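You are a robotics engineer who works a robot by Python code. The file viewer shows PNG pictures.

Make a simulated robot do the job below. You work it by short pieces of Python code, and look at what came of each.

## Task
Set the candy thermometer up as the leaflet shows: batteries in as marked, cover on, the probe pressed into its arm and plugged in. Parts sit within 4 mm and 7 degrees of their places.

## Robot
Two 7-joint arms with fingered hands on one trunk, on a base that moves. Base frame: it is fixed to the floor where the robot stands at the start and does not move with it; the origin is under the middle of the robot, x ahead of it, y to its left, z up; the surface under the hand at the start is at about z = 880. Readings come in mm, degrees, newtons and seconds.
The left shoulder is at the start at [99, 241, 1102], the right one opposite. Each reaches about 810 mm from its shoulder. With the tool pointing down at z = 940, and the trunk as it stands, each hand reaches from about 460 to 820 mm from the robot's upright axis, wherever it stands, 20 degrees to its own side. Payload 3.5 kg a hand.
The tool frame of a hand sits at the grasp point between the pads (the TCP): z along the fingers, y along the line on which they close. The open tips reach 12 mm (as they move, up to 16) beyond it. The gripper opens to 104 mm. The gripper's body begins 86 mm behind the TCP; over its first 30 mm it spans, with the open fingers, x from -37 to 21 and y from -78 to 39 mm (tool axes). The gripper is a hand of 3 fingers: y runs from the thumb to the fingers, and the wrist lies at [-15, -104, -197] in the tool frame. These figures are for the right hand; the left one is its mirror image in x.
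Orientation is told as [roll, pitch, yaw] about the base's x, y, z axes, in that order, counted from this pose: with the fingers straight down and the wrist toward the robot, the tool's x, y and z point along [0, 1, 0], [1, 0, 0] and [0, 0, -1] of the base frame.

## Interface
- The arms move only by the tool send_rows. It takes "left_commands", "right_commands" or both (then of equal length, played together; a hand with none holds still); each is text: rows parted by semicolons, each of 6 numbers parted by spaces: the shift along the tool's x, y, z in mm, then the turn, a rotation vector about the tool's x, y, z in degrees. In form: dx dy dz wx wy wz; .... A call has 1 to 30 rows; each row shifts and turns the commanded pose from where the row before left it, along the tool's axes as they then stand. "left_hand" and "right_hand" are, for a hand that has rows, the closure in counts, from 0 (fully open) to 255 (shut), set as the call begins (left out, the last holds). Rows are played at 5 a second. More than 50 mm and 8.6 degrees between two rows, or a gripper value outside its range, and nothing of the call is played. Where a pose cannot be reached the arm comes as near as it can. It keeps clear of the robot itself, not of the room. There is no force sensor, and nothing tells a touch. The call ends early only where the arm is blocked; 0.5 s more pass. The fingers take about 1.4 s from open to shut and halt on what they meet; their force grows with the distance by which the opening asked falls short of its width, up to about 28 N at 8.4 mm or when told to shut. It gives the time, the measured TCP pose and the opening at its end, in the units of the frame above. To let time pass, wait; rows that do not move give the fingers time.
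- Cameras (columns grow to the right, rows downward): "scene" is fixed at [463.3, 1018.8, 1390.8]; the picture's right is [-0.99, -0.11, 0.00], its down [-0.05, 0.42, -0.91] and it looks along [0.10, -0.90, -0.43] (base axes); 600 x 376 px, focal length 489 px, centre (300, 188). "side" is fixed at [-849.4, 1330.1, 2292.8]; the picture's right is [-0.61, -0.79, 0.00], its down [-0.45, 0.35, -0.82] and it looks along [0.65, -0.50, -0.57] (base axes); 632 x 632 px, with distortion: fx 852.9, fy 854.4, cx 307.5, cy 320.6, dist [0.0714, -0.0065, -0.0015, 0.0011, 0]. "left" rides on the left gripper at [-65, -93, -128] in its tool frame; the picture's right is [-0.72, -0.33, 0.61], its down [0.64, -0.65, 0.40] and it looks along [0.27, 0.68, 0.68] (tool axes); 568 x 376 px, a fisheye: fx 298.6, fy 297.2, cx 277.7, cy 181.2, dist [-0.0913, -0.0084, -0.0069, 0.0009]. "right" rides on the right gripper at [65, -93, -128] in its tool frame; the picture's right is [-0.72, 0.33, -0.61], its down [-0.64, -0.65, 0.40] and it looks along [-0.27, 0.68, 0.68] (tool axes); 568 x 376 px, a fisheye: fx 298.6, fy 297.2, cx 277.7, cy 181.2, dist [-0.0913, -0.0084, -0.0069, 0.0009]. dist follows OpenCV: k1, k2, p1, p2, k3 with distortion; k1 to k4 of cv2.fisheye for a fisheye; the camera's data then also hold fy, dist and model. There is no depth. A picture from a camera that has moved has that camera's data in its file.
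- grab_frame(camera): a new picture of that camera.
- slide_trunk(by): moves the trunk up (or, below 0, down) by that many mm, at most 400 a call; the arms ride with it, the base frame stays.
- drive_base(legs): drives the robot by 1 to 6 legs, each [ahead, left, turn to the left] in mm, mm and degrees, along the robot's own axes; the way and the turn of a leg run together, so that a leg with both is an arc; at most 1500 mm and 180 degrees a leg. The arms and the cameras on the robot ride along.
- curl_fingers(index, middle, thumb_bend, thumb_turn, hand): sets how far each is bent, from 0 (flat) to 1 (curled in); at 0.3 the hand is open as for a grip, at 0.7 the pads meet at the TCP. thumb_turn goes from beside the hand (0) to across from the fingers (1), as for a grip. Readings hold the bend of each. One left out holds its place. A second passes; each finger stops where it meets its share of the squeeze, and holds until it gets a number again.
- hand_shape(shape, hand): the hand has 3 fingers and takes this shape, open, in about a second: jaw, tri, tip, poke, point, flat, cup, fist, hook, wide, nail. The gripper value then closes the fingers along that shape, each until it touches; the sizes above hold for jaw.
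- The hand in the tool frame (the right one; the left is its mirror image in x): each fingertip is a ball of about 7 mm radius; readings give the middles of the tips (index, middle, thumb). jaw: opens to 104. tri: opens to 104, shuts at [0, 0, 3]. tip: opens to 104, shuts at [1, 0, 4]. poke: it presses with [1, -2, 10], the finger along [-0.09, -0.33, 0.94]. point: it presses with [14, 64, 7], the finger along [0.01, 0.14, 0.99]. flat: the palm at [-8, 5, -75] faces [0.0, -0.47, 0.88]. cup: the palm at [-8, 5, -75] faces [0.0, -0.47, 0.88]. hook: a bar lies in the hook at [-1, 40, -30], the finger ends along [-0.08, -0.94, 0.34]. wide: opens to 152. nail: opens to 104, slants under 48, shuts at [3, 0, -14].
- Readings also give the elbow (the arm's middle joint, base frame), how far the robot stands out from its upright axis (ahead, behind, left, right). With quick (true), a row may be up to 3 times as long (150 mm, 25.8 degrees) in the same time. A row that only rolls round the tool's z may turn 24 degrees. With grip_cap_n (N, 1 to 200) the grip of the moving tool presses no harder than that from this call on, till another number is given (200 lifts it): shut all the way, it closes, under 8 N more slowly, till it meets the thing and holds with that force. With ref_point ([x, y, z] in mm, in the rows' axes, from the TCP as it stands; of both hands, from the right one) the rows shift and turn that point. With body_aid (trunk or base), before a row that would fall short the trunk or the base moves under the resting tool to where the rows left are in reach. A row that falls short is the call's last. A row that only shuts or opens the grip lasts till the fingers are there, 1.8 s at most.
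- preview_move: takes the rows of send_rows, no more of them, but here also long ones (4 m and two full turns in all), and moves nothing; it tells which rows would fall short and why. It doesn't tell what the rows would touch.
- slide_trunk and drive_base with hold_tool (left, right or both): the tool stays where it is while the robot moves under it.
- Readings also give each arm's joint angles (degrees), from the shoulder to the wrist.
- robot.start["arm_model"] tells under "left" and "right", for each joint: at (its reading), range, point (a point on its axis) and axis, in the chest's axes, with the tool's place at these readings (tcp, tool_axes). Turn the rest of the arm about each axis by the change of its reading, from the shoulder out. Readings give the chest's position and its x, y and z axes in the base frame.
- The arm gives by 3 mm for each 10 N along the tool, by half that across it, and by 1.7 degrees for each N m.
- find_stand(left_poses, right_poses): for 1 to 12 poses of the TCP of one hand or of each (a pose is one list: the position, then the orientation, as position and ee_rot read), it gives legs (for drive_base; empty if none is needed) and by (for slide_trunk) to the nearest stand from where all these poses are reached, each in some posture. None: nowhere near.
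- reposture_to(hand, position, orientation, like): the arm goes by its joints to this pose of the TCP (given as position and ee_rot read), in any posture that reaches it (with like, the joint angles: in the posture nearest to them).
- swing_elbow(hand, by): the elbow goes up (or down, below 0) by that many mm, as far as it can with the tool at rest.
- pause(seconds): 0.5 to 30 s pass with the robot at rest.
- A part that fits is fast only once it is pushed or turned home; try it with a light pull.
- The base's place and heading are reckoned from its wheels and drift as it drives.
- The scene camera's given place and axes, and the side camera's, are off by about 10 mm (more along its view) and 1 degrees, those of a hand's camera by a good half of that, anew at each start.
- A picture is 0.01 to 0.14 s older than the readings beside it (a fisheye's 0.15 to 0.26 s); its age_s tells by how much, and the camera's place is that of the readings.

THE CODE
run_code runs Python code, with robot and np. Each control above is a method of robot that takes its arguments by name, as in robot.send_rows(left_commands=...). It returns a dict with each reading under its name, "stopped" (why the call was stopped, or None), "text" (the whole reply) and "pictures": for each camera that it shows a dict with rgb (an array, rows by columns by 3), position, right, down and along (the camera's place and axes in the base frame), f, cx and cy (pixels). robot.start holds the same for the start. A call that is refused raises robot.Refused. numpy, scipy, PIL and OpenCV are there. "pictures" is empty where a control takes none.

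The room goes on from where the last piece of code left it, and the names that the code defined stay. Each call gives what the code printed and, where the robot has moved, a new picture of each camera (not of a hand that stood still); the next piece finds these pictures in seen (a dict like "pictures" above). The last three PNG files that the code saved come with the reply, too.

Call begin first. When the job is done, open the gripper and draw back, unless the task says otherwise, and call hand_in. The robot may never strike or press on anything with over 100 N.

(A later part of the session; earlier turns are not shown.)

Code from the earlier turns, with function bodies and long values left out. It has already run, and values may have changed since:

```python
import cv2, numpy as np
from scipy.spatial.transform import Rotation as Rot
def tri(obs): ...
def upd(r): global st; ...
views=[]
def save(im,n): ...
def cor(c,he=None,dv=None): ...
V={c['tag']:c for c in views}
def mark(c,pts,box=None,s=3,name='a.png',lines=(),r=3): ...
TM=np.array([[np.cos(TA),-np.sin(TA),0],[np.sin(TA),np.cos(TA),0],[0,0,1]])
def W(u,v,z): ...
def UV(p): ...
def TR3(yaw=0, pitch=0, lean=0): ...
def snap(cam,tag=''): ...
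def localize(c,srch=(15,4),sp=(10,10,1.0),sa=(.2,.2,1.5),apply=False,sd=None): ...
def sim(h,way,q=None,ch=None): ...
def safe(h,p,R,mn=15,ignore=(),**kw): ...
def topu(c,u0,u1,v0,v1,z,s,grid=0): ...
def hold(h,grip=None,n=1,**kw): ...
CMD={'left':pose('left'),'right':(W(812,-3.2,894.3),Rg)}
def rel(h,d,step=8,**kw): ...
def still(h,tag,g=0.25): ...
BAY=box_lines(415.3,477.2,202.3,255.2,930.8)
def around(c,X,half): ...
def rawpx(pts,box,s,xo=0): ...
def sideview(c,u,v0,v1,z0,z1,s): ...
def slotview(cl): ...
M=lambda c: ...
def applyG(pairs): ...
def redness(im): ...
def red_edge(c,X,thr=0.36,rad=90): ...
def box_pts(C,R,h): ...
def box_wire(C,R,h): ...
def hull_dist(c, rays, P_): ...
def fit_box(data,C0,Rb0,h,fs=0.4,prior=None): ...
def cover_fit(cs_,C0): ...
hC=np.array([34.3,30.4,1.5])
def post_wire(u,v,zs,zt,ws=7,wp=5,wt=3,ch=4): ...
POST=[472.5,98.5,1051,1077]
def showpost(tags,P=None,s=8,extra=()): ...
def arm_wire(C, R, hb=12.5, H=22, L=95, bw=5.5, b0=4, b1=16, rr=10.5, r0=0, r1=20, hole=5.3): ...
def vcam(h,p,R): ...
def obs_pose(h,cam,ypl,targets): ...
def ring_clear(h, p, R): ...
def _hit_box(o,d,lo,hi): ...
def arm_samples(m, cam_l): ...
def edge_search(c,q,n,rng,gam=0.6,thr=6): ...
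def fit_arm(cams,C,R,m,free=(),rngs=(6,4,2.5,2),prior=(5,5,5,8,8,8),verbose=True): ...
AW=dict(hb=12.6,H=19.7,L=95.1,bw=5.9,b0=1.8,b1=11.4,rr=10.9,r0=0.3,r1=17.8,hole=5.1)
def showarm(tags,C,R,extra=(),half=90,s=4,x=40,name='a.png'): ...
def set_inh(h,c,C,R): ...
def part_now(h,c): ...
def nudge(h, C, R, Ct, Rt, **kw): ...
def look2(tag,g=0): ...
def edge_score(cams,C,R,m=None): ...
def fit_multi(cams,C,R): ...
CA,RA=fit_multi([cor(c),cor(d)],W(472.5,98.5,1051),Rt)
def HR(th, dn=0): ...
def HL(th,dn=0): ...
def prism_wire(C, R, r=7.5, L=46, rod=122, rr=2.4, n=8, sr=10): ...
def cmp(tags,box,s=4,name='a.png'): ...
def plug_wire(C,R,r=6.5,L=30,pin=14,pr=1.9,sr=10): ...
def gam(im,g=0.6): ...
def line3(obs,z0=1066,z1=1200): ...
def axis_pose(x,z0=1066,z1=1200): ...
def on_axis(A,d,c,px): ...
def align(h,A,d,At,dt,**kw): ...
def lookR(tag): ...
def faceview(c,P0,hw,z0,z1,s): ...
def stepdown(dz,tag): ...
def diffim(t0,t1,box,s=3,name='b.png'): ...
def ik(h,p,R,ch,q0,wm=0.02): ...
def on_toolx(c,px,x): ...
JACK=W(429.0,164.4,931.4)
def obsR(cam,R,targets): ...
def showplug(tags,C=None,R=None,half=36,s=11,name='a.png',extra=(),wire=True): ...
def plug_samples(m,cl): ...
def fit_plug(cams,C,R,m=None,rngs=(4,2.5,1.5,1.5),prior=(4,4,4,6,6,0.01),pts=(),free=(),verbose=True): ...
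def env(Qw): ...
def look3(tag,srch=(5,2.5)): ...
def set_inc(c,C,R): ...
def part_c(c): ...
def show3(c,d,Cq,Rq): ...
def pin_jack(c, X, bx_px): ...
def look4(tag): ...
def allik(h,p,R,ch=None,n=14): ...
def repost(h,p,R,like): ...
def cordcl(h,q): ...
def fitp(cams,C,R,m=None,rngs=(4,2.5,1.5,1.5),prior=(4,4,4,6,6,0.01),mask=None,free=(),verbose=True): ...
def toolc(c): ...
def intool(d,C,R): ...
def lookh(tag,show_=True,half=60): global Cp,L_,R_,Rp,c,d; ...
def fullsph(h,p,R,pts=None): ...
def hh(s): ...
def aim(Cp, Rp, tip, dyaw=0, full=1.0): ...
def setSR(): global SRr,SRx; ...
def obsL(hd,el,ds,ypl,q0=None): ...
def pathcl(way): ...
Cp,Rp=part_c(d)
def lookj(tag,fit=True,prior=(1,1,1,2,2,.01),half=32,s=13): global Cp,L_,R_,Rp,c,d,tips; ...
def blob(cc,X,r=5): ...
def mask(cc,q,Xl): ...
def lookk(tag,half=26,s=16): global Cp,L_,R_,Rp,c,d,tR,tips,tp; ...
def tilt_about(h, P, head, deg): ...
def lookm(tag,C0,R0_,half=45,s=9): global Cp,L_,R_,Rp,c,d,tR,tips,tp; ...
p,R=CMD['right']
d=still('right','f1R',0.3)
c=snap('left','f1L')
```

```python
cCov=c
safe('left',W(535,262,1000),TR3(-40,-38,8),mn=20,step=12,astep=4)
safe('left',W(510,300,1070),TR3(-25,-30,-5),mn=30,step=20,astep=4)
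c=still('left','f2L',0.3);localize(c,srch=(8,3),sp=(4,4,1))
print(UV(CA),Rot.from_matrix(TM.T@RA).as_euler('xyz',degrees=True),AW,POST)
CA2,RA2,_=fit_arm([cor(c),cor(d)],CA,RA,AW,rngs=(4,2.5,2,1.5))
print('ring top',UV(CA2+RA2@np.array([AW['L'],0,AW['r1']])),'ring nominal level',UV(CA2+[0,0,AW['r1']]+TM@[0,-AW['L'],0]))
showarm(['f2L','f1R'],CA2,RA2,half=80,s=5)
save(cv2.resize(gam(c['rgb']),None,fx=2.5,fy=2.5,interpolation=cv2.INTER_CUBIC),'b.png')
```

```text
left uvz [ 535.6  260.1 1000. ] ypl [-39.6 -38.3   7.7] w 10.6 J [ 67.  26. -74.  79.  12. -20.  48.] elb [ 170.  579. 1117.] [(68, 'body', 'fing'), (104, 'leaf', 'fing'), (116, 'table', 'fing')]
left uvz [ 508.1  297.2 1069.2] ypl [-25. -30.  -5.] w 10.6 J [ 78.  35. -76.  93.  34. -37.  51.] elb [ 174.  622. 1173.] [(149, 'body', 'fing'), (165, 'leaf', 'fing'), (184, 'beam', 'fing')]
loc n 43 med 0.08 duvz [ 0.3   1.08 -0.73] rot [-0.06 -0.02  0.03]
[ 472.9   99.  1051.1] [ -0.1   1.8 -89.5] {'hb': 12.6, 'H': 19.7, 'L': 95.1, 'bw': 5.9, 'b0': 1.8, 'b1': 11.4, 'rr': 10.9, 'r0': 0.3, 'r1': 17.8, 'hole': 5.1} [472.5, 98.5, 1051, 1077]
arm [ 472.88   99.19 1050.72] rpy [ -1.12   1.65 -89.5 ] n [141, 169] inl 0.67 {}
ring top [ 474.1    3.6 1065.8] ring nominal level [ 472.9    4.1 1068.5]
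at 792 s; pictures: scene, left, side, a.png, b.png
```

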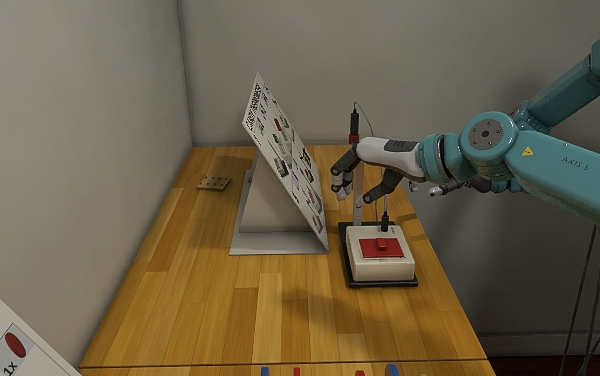

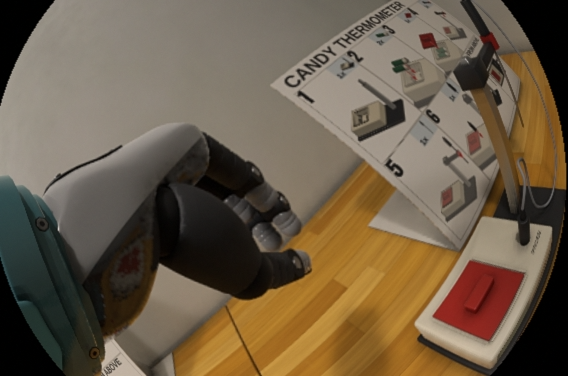

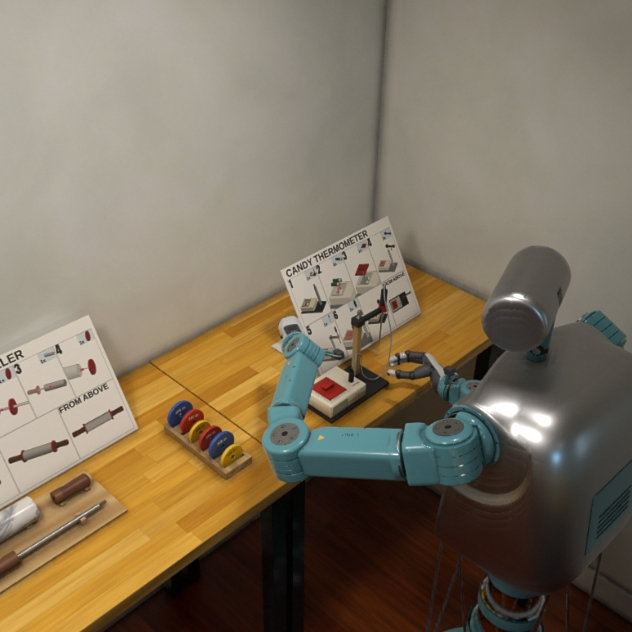

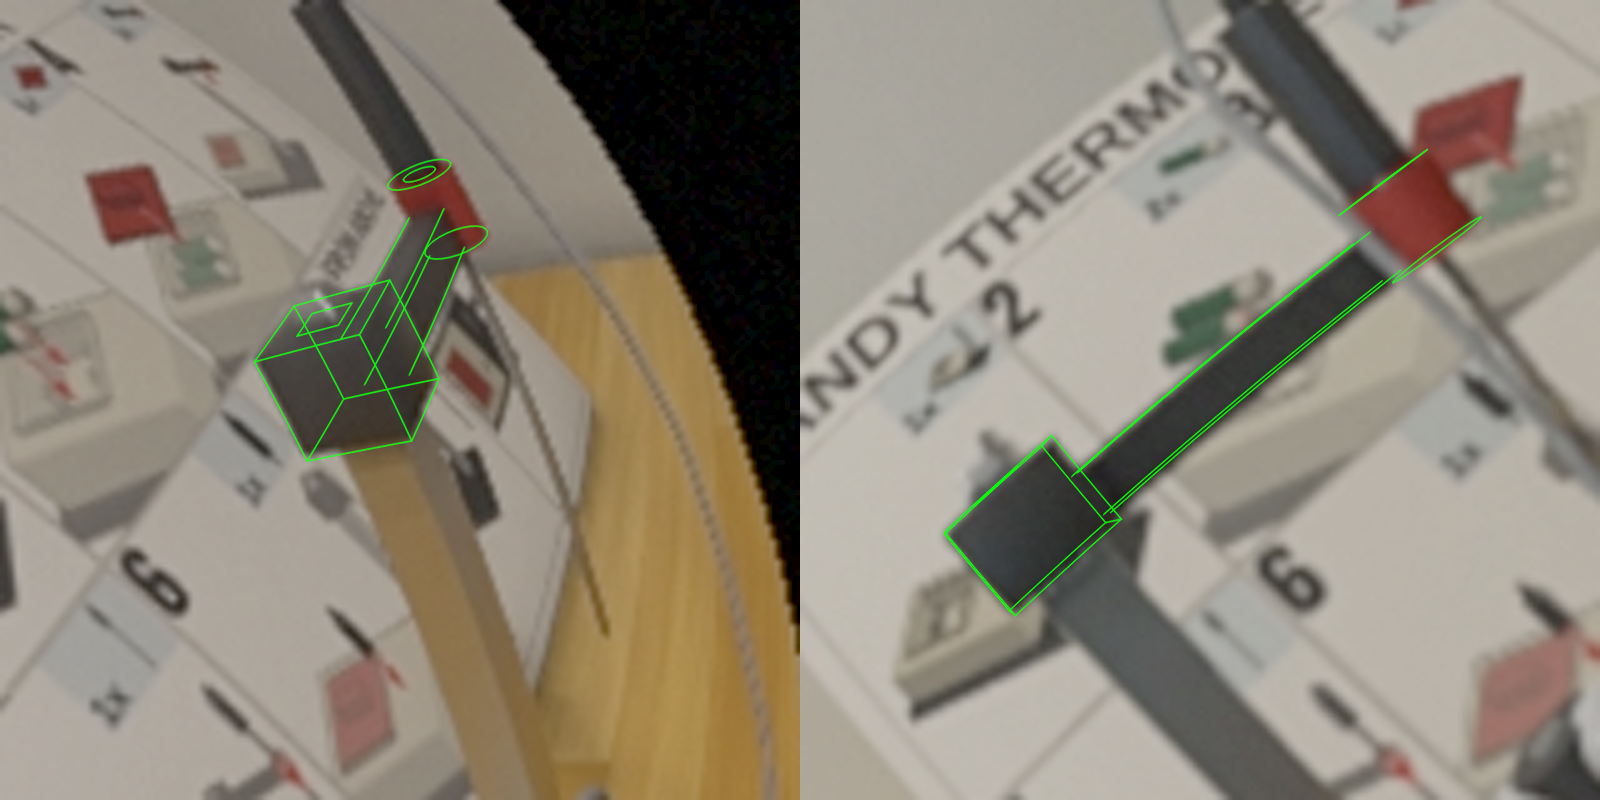

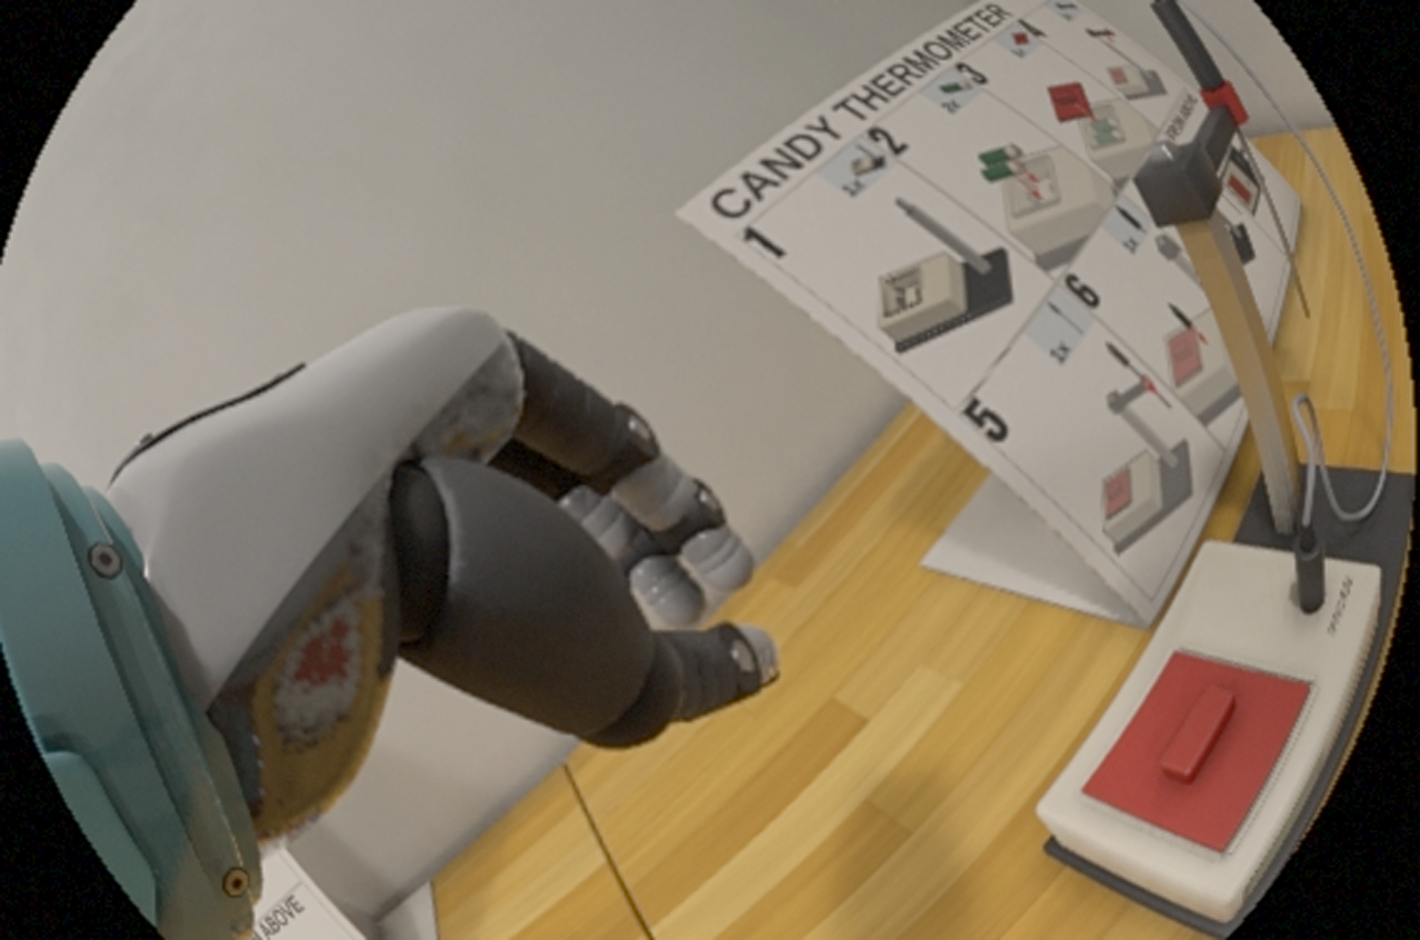

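```python
A_,B_=cor(cCov),cor(c)
for pa,pb in(((1020,783),(1084,789)),((1101,525),(1183,651)),((1347,358),(1311,682))):
    X,e=tri([(A_,rawpx([pa],(0,0),2.5)[0]),(B_,rawpx([pb],(0,0),2.5)[0])]);print('cover corner',UV(X),np.round(e,2))
C5,R5,_=fitp([A_,B_,cor(d)],JACK.copy(),TM.copy(),rngs=(2.5,1.5,1.5),prior=(2,2,2,4,4,.01),mask=lambda cc,q,Xl:Xl[2]<-2)
sim('left',[(W(430,400,1110),TR3(-15,-25,-10))]);sim('right',[(W(290,110,1050),CMD['right'][1])])
```

```text
cover corner [480.3 260.7 935.2] [0.6 0.3]
cover corner [479.6 199.9 933.7] [3.3 1.7]
cover corner [412.6 197.9 933.2] [0.1 0.1]
plug base [428.98 164.72 931.25] tip [429.02 164.8  917.25] tilt u -0.2 v -0.3 n [47, 38, 46] inl 0.86 {}
 sim [ 430.  400. 1110.] [ 80.  57. -72. 116.  44. -48.  57.] err 0 elb [ 101.  710. 1202.] min (153, 'body', 'fing') end [(236, 'body', 'fing'), (236, 'table', 'fing')]
 sim [ 290.  110. 1050.] [ 28.  42. -72. 141. 133.  87. -20.] err 0 elb [  19. -190. 1021.] min (101, 'table', 'fing') end [(165, 'table', 'fing'), (167, 'beam', 'fing')]
at 792 s; pictures: none, as the robot has not moved
```

```python
safe('left',W(440,390,1110),TR3(-15,-25,-10),mn=60,step=25)
safe('right',W(305,110,1040),CMD['right'][1],mn=60,step=20)
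hold('left',0,1,grip_cap_n=200);hold('right',0,1,grip_cap_n=200)
upd(robot.pause(seconds=2))
cs=snap('scene','endS');c=snap('left','endL');d=snap('right','endR')
save(gam(mark(cor(cs),[],around(cor(cs),W(455,150,1010),110),4,None)),'a.png')
i1=gam(cv2.resize(V['j1L']['rgb'][240:376,310:520],None,fx=5,fy=5,interpolation=cv2.INTER_CUBIC))
i2=gam(cv2.resize(V['r_p6']['rgb'][120:188,70:175],None,fx=10,fy=10,interpolation=cv2.INTER_CUBIC))
save(np.vstack([i1,i2]),'b.png')
save(cv2.resize(gam(c['rgb']),None,fx=2,fy=2,interpolation=cv2.INTER_CUBIC),'c.png')
```

```text
left uvz [ 442.2  391.  1108.7] ypl [-15.1 -25.3 -10.1] w 10.6 J [ 80.  54. -72. 114.  43. -48.  57.] elb [ 110.  700. 1201.] [(231, 'body', 'fing'), (236, 'table', 'fing'), (285, 'beam', 'fing')]
right uvz [ 305.4  109.  1039. ] ypl [-55.   -0.6  80.8] w 26.7 J [ 29.  42. -70. 137. 134.  84. -18.] elb [  22. -190. 1021.] [(150, 'beam', 'fing'), (151, 'table', 'fing'), (157, 'body', 'fing')]
left w 100.0 [[-5.8, 59.2, 3.2], [11.1, 58.6, 4.3], [0.3, -58.9, 1.5]]
right w 98.5 [[5.9, 57.0, 2.9], [-10.7, 58.5, 4.4], [-0.3, -59.5, 1.3]]
at 803 s; pictures: scene, right, left, side, a.png, b.png, c.png
```

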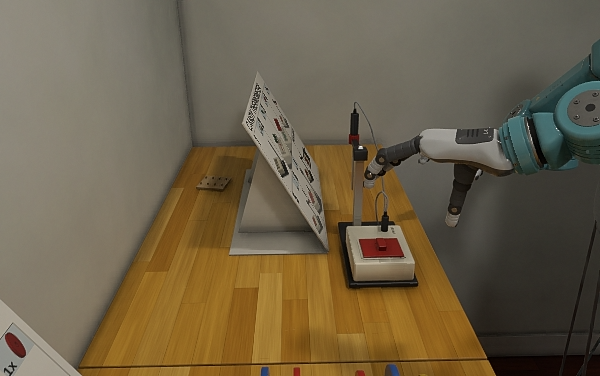

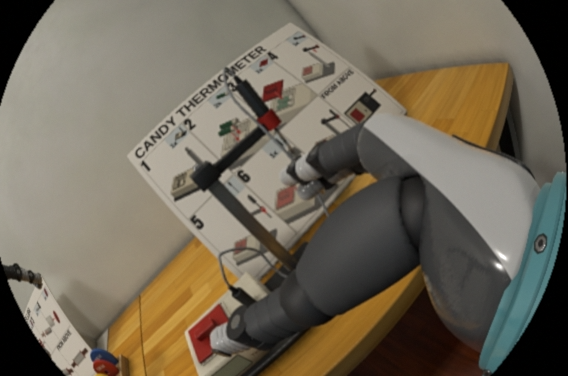

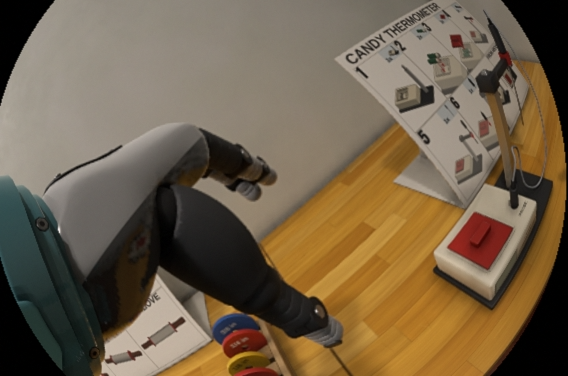

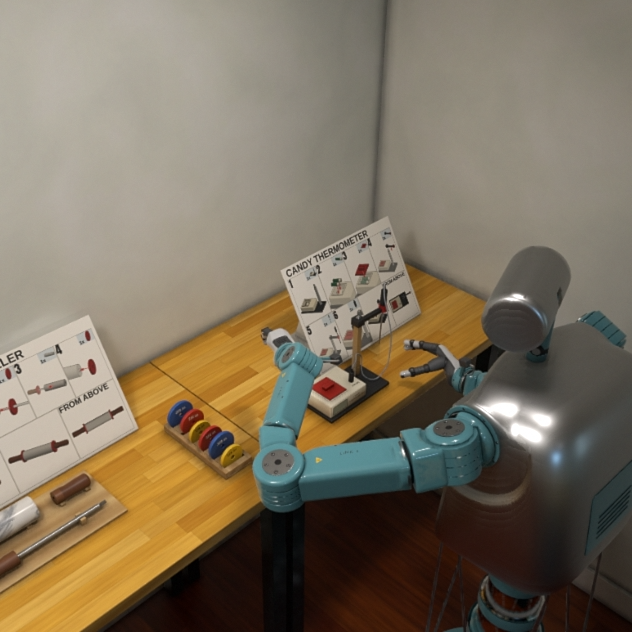

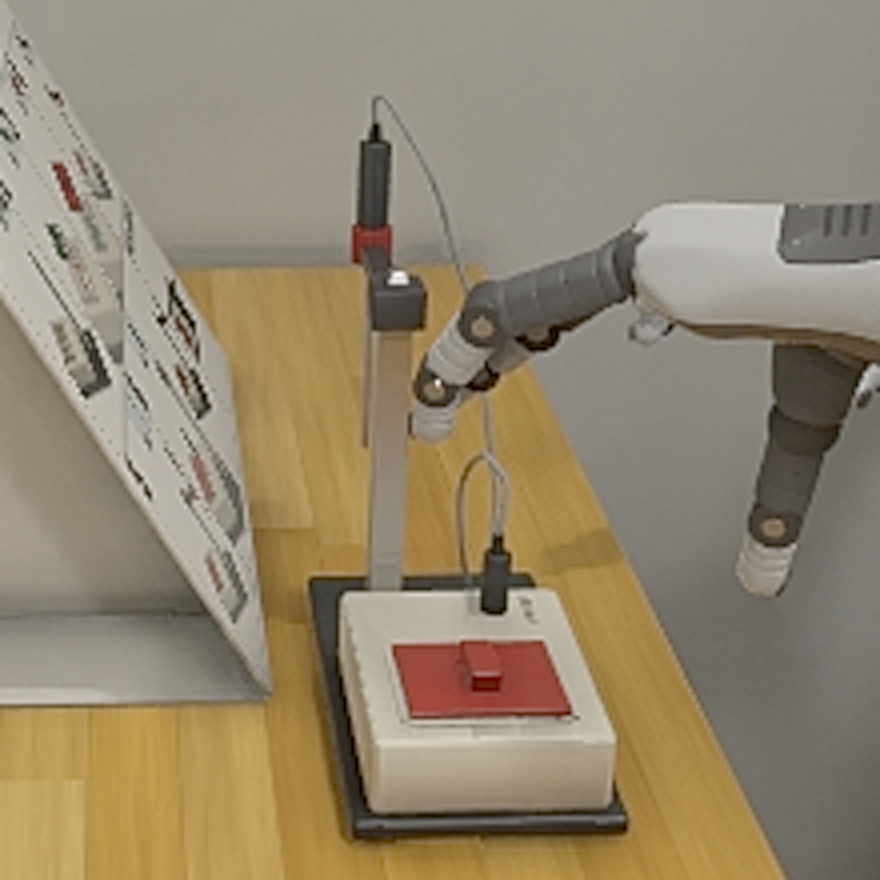

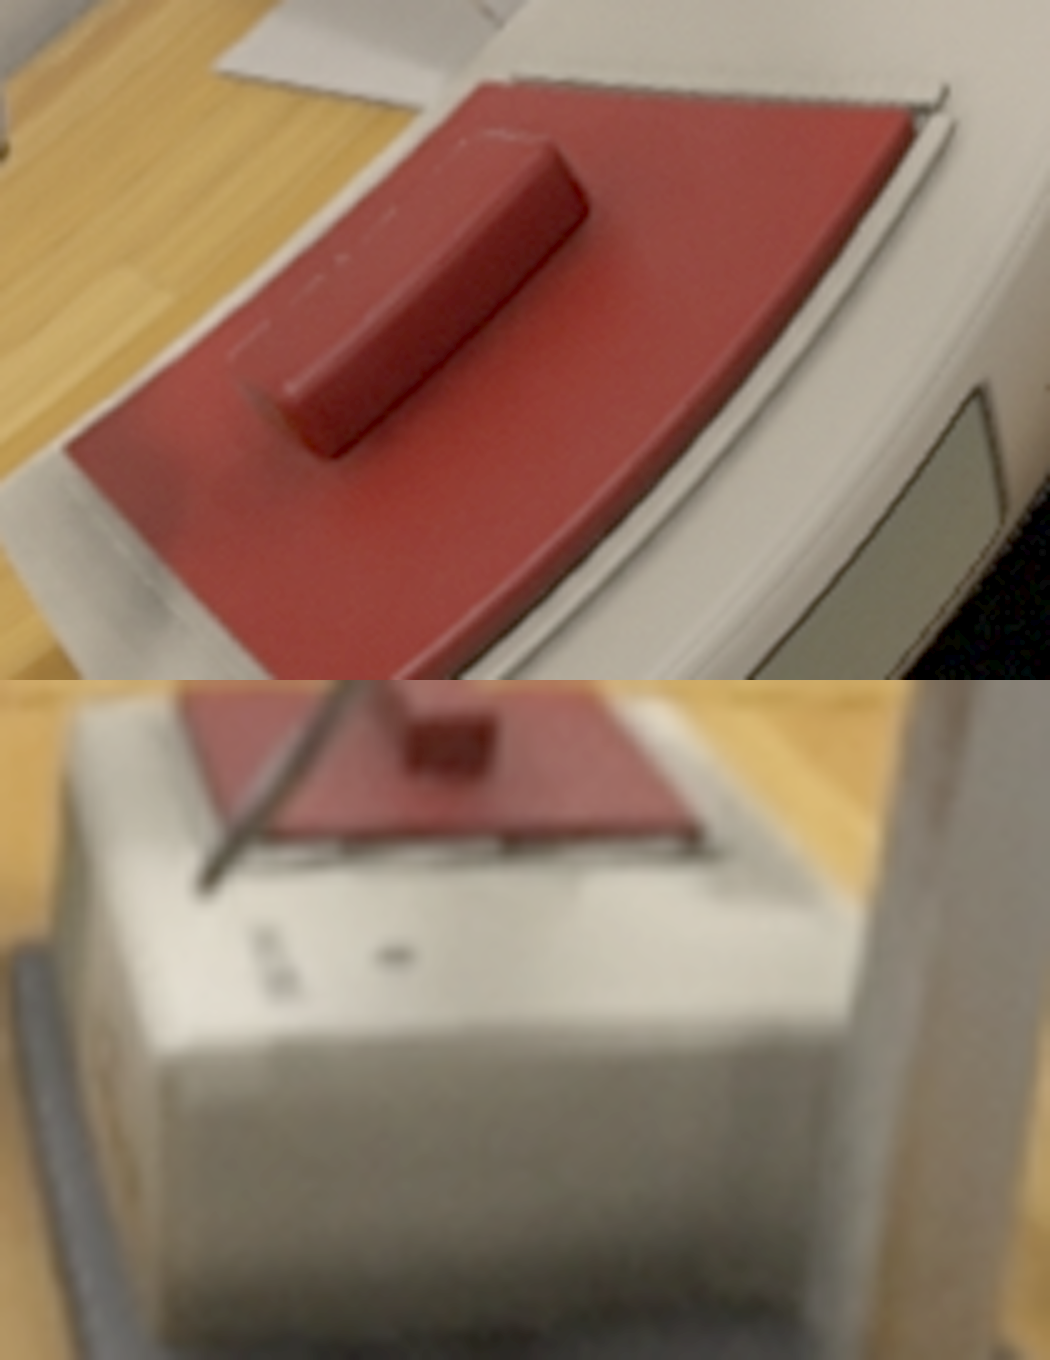

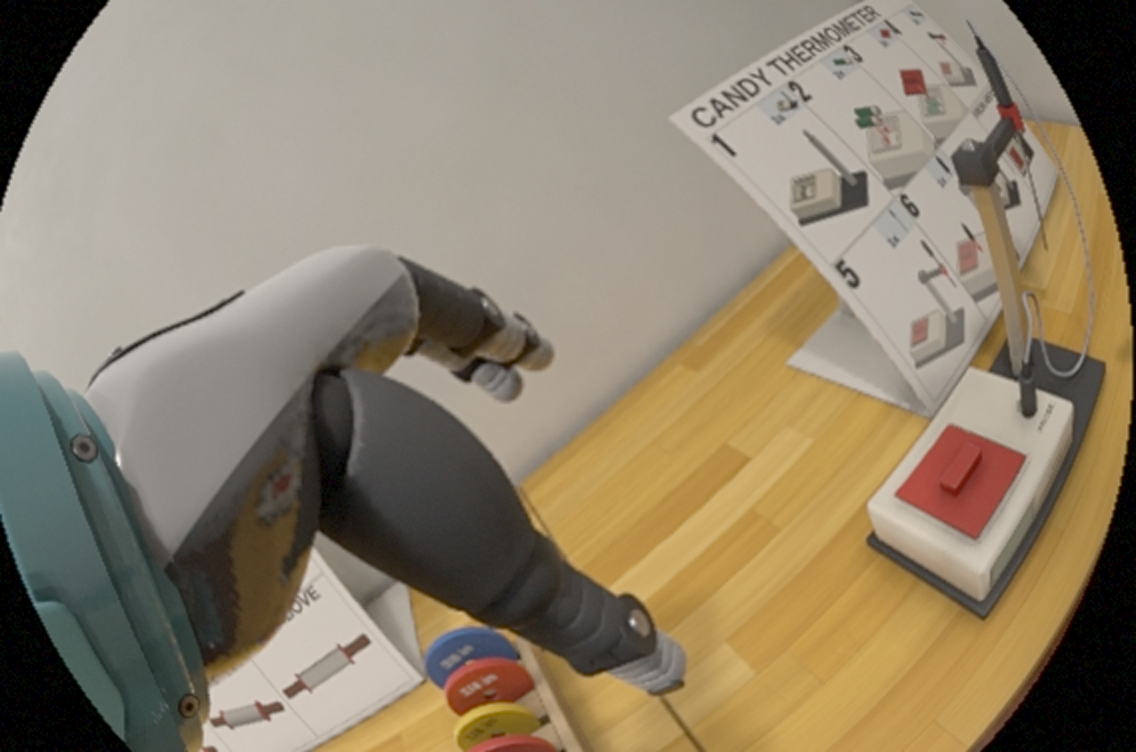

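```python
print(hC); print([UV(x).round(1) for x in BAY[0]])
C0=W(445.5,229,934)
for tg in(['j1L','f1L','f2L','f1R'],['l_p6','f1L','j1L','f1R','f2L']):
    try:
        o=cover_fit([V[t] for t in tg],C0);print(tg,o if not isinstance(o,tuple) else [UV(o[0]),Rot.from_matrix(TM.T@o[1]).as_euler('xyz',degrees=True)]+list(o[2:]))
    except Exception as e:print('ERR',e)
i1=gam(cv2.resize(V['f1L']['rgb'][130:335,385:568],None,fx=5,fy=5,interpolation=cv2.INTER_CUBIC));save(i1,'a.png')
i2=gam(cv2.resize(V['k14R']['rgb'][260:376,155:275],None,fx=8,fy=8,interpolation=cv2.INTER_CUBIC));save(i2,'b.png')
```

```text
[34.3 30.4  1.5]
[array([415.3, 202.3, 930.8]), array([477.2, 202.3, 930.8]), array([477.2, 255.2, 930.8]), array([415.3, 255.2, 930.8]), array([415.3, 202.3, 930.8])]
box [446.18 230.17 933.96] rpy [2.43 0.39 0.94] inl 0.78
['j1L', 'f1L', 'f2L', 'f1R'] [array([446.2, 230.2, 934. ]), array([2.4, 0.4, 0.9])]
box [446.28 230.13 933.9 ] rpy [2.36 0.38 0.87] inl 0.73
['l_p6', 'f1L', 'j1L', 'f1R', 'f2L'] [array([446.3, 230.1, 933.9]), array([2.4, 0.4, 0.9])]
at 803 s; pictures: a.png, b.png
```

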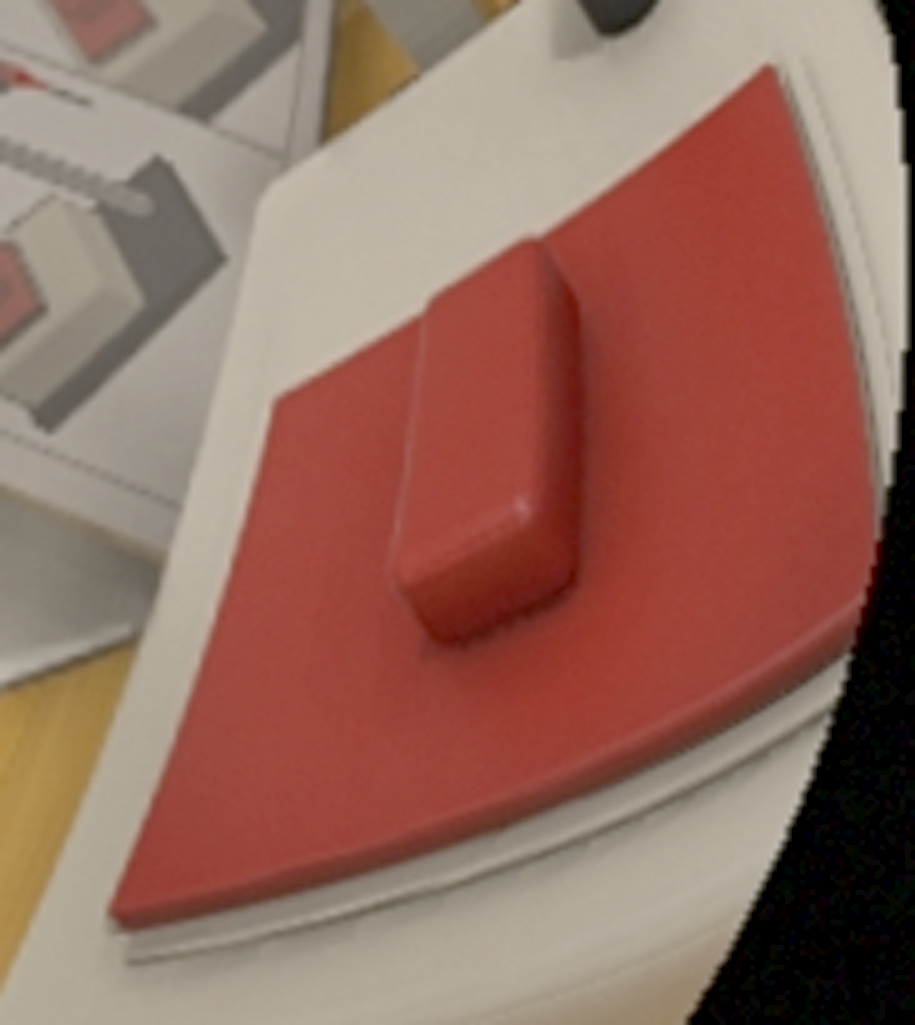

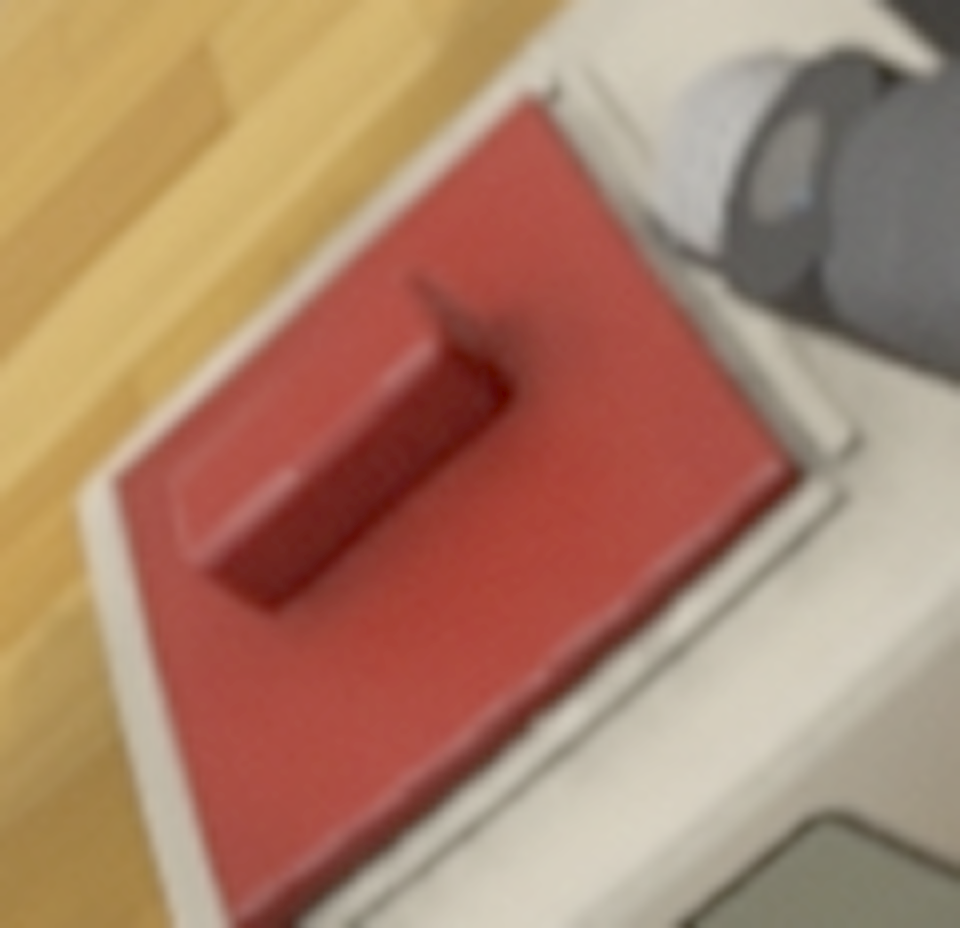

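```python
for tg in(['c12','c12L'],['c13','c13L'],['c14','c13L'],['c14','pt0','pt1']):
    try:
        print(tg,[('dv' in V[t],UV(cor(V[t])['position']).round().tolist()) for t in tg]);o=cover_fit([V[t] for t in tg],C0)
    except Exception as e:print('ERR',e)
ims=[]
for t in['c12L','c13L','c14','pt0','pt1','o14','u0','l_p1']:
    cc=cor(V[t]);im=gam(mark(cc,[],around(cc,C0,70),3,None));cv2.putText(im,t,(5,20),0,0.7,(0,255,255),2);ims.append(im)
save(np.vstack([np.hstack(ims[:4]),np.hstack(ims[4:])]),'a.png')
```

```text
['c12', 'c12L'] [(False, [348.0, 297.0, 1068.0]), (True, [341.0, 504.0, 1109.0])]
box [444.45 229.4  932.92] rpy [ 4.51 -0.7   1.71] inl 0.48
['c13', 'c13L'] [(False, [349.0, 297.0, 1068.0]), (False, [340.0, 505.0, 1109.0])]
box [444.95 229.11 931.71] rpy [4.51 0.57 1.28] inl 0.48
['c14', 'c13L'] [(True, [350.0, 297.0, 1119.0]), (False, [340.0, 505.0, 1109.0])]
box [447.24 228.61 931.73] rpy [ 4.08 -0.33  1.68] inl 0.66
['c14', 'pt0', 'pt1'] [(True, [350.0, 297.0, 1119.0]), (True, [375.0, 46.0, 1277.0]), (True, [355.0, -19.0, 1168.0])]
box [446.29 230.93 933.45] rpy [-2.95  1.81 -0.06] inl 0.36
at 803 s; pictures: a.png
```

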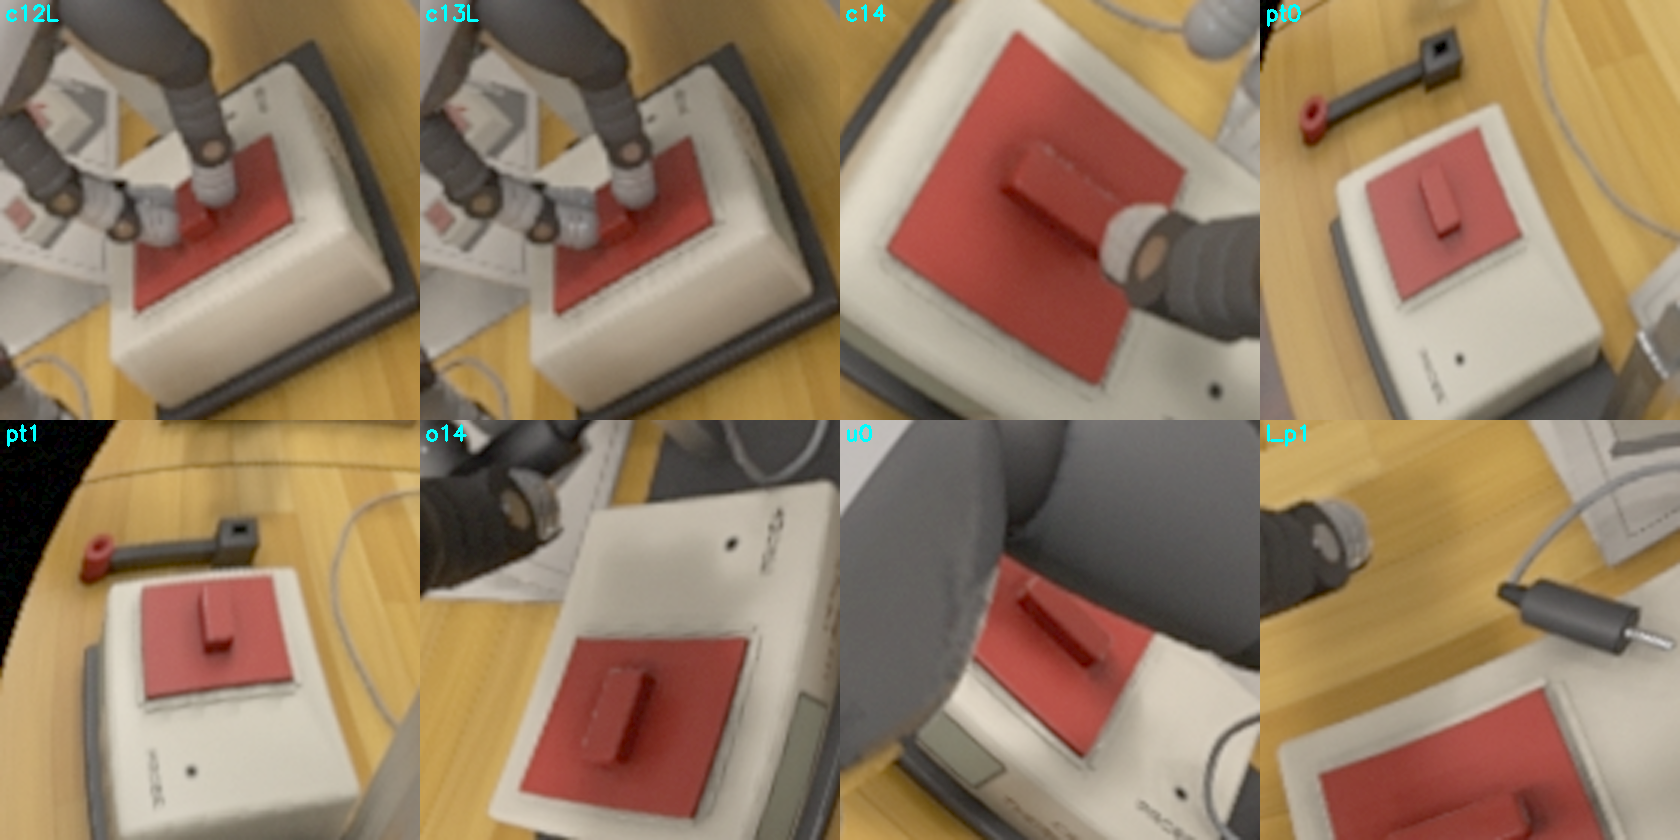

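```python
idx=[i for i,v in enumerate(views) if v['tag'] in('j6','j6L','j7L','k0','k0L','k1','k1L','c8','c8L','c9','c9L','c10L','c11L','body3','body4','body5','body6')]
print([(i,views[i]['tag'],views[i]['cam'],'dv' in views[i],UV(cor(views[i])['position']).round().tolist()) for i in idx])
ims=[]
sel=[i for i in idx if views[i]['tag'] in('k0','k0L','k1','k1L','j6','j7L','body4','body5') and i<300][:8]
for i in sel:
    cc=cor(views[i]);im=gam(mark(cc,[],around(cc,C0,70),3,None));cv2.putText(im,'%d %s'%(i,views[i]['tag']),(5,20),0,0.7,(0,255,255),2);ims.append(im)
while len(ims)<8:ims.append(ims[0]*0)
save(np.vstack([np.hstack(ims[:4]),np.hstack(ims[4:])]),'a.png')
```

```text
[(4, 'body3', 'left', True, [346.0, 190.0, 1147.0]), (5, 'body4', 'left', True, [338.0, 286.0, 1146.0]), (6, 'body5', 'left', True, [434.0, 337.0, 1186.0]), (7, 'body6', 'left', True, [441.0, 411.0, 1179.0]), (124, 'j6', 'right', True, [515.0, 282.0, 1141.0]), (125, 'j6L', 'left', True, [211.0, 254.0, 1074.0]), (126, 'j7L', 'left', True, [211.0, 254.0, 1074.0]), (127, 'k0', 'right', True, [378.0, 148.0, 1347.0]), (128, 'k0L', 'left', True, [300.0, 305.0, 1338.0]), (129, 'k1', 'right', True, [274.0, 120.0, 1258.0]), (130, 'k1L', 'left', True, [223.0, 289.0, 1247.0]), (140, 'c8', 'right', True, [352.0, 292.0, 1092.0]), (141, 'c8L', 'left', True, [339.0, 505.0, 1108.0]), (143, 'c9', 'right', True, [349.0, 294.0, 1075.0]), (144, 'c9L', 'left', True, [339.0, 505.0, 1108.0]), (146, 'c10L', 'left', True, [338.0, 504.0, 1108.0]), (148, 'c11L', 'left', True, [338.0, 504.0, 1109.0]), (302, 'j6L', 'left', True, [405.0, 312.0, 1006.0]), (304, 'j7L', 'left', True, [405.0, 312.0, 1006.0]), (314, 'k1L', 'left', True, [405.0, 312.0, 1006.0])]
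at 803 s; pictures: a.png
```

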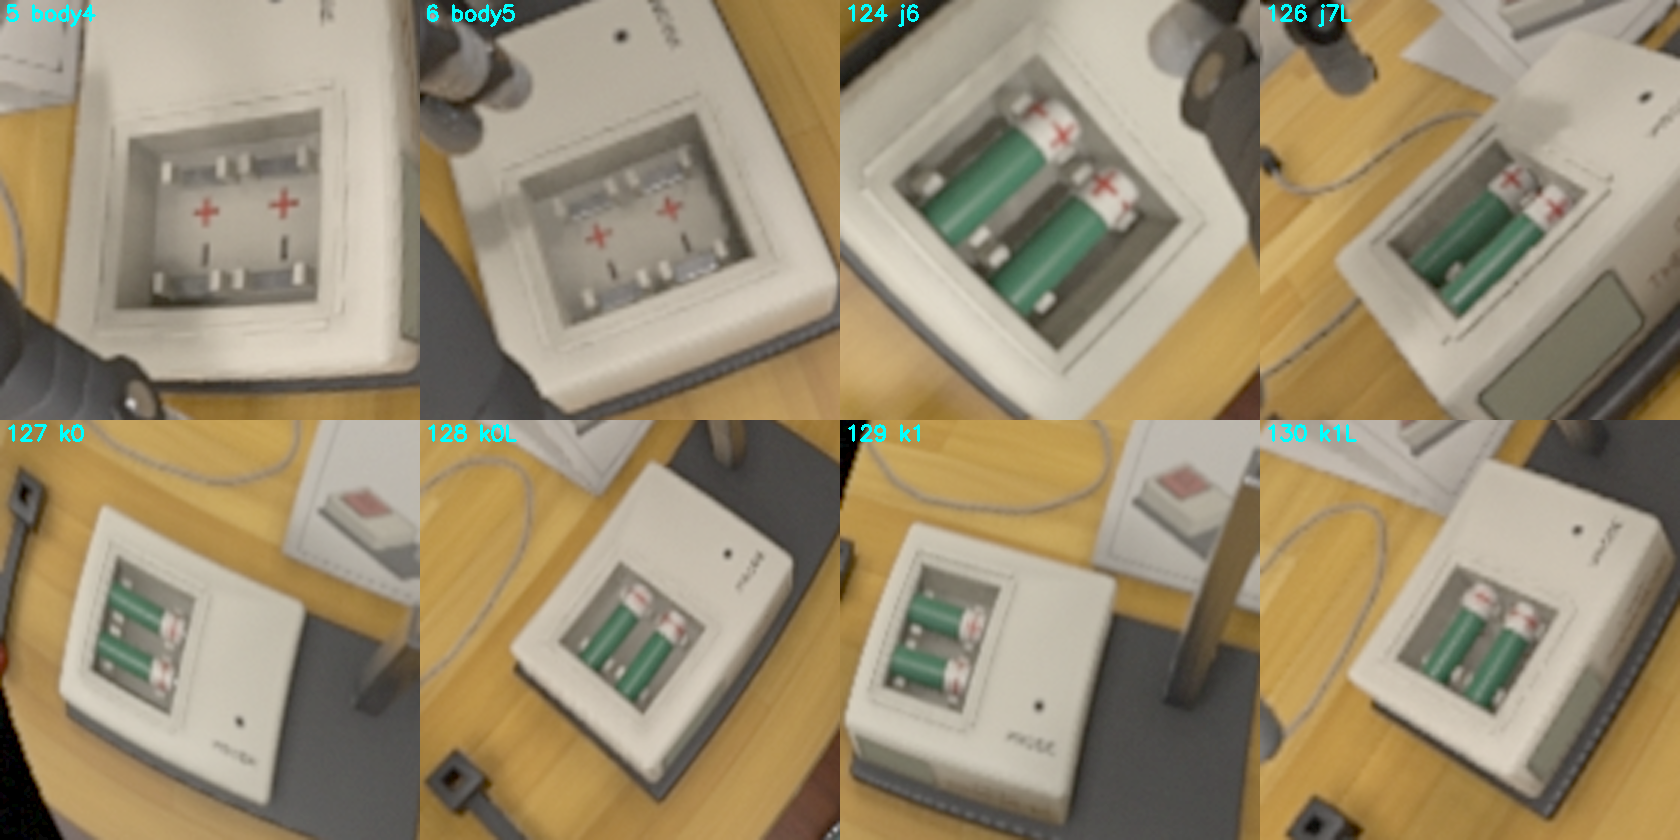

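```python
def enh(im,lo=5,hi=99.5):
    g=im.astype(float);a,b=np.percentile(g,lo),np.percentile(g,hi);return np.clip((g-a)/(b-a)*255,0,255).astype(np.uint8)
ims=[]
for cc in(views[124],views[5],V['l_p6'],V['o14']):
    im=topu(cor(cc),398,495,182,275,933,8,grid=10)
    gsm=cv2.GaussianBlur(im,(0,0),14).astype(float);im2=np.clip(im.astype(float)+2.0*(im-gsm),0,255).astype(np.uint8);ims.append(im2)
save(np.hstack(ims[:2]),'a.png');save(np.hstack(ims[2:]),'b.png')
def boxw(C,R,h):
    T=lambda x,y,z:C+R@(np.array([x,y,z])*h);return [[T(1,1,z),T(-1,1,z),T(-1,-1,z),T(1,-1,z),T(1,1,z)] for z in(-1,1)]
Cc,Rc=cover_fit([V[t] for t in['j1L','f1L','f2L','f1R']],C0)
save(gam(mark(cor(V['f1L']),[],(385,130,568,335),5,None,lines=boxw(Cc,Rc,hC))),'c.png')
```

```text
box [446.18 230.17 933.96] rpy [2.43 0.39 0.94] inl 0.78
at 803 s; pictures: a.png, b.png, c.png
```

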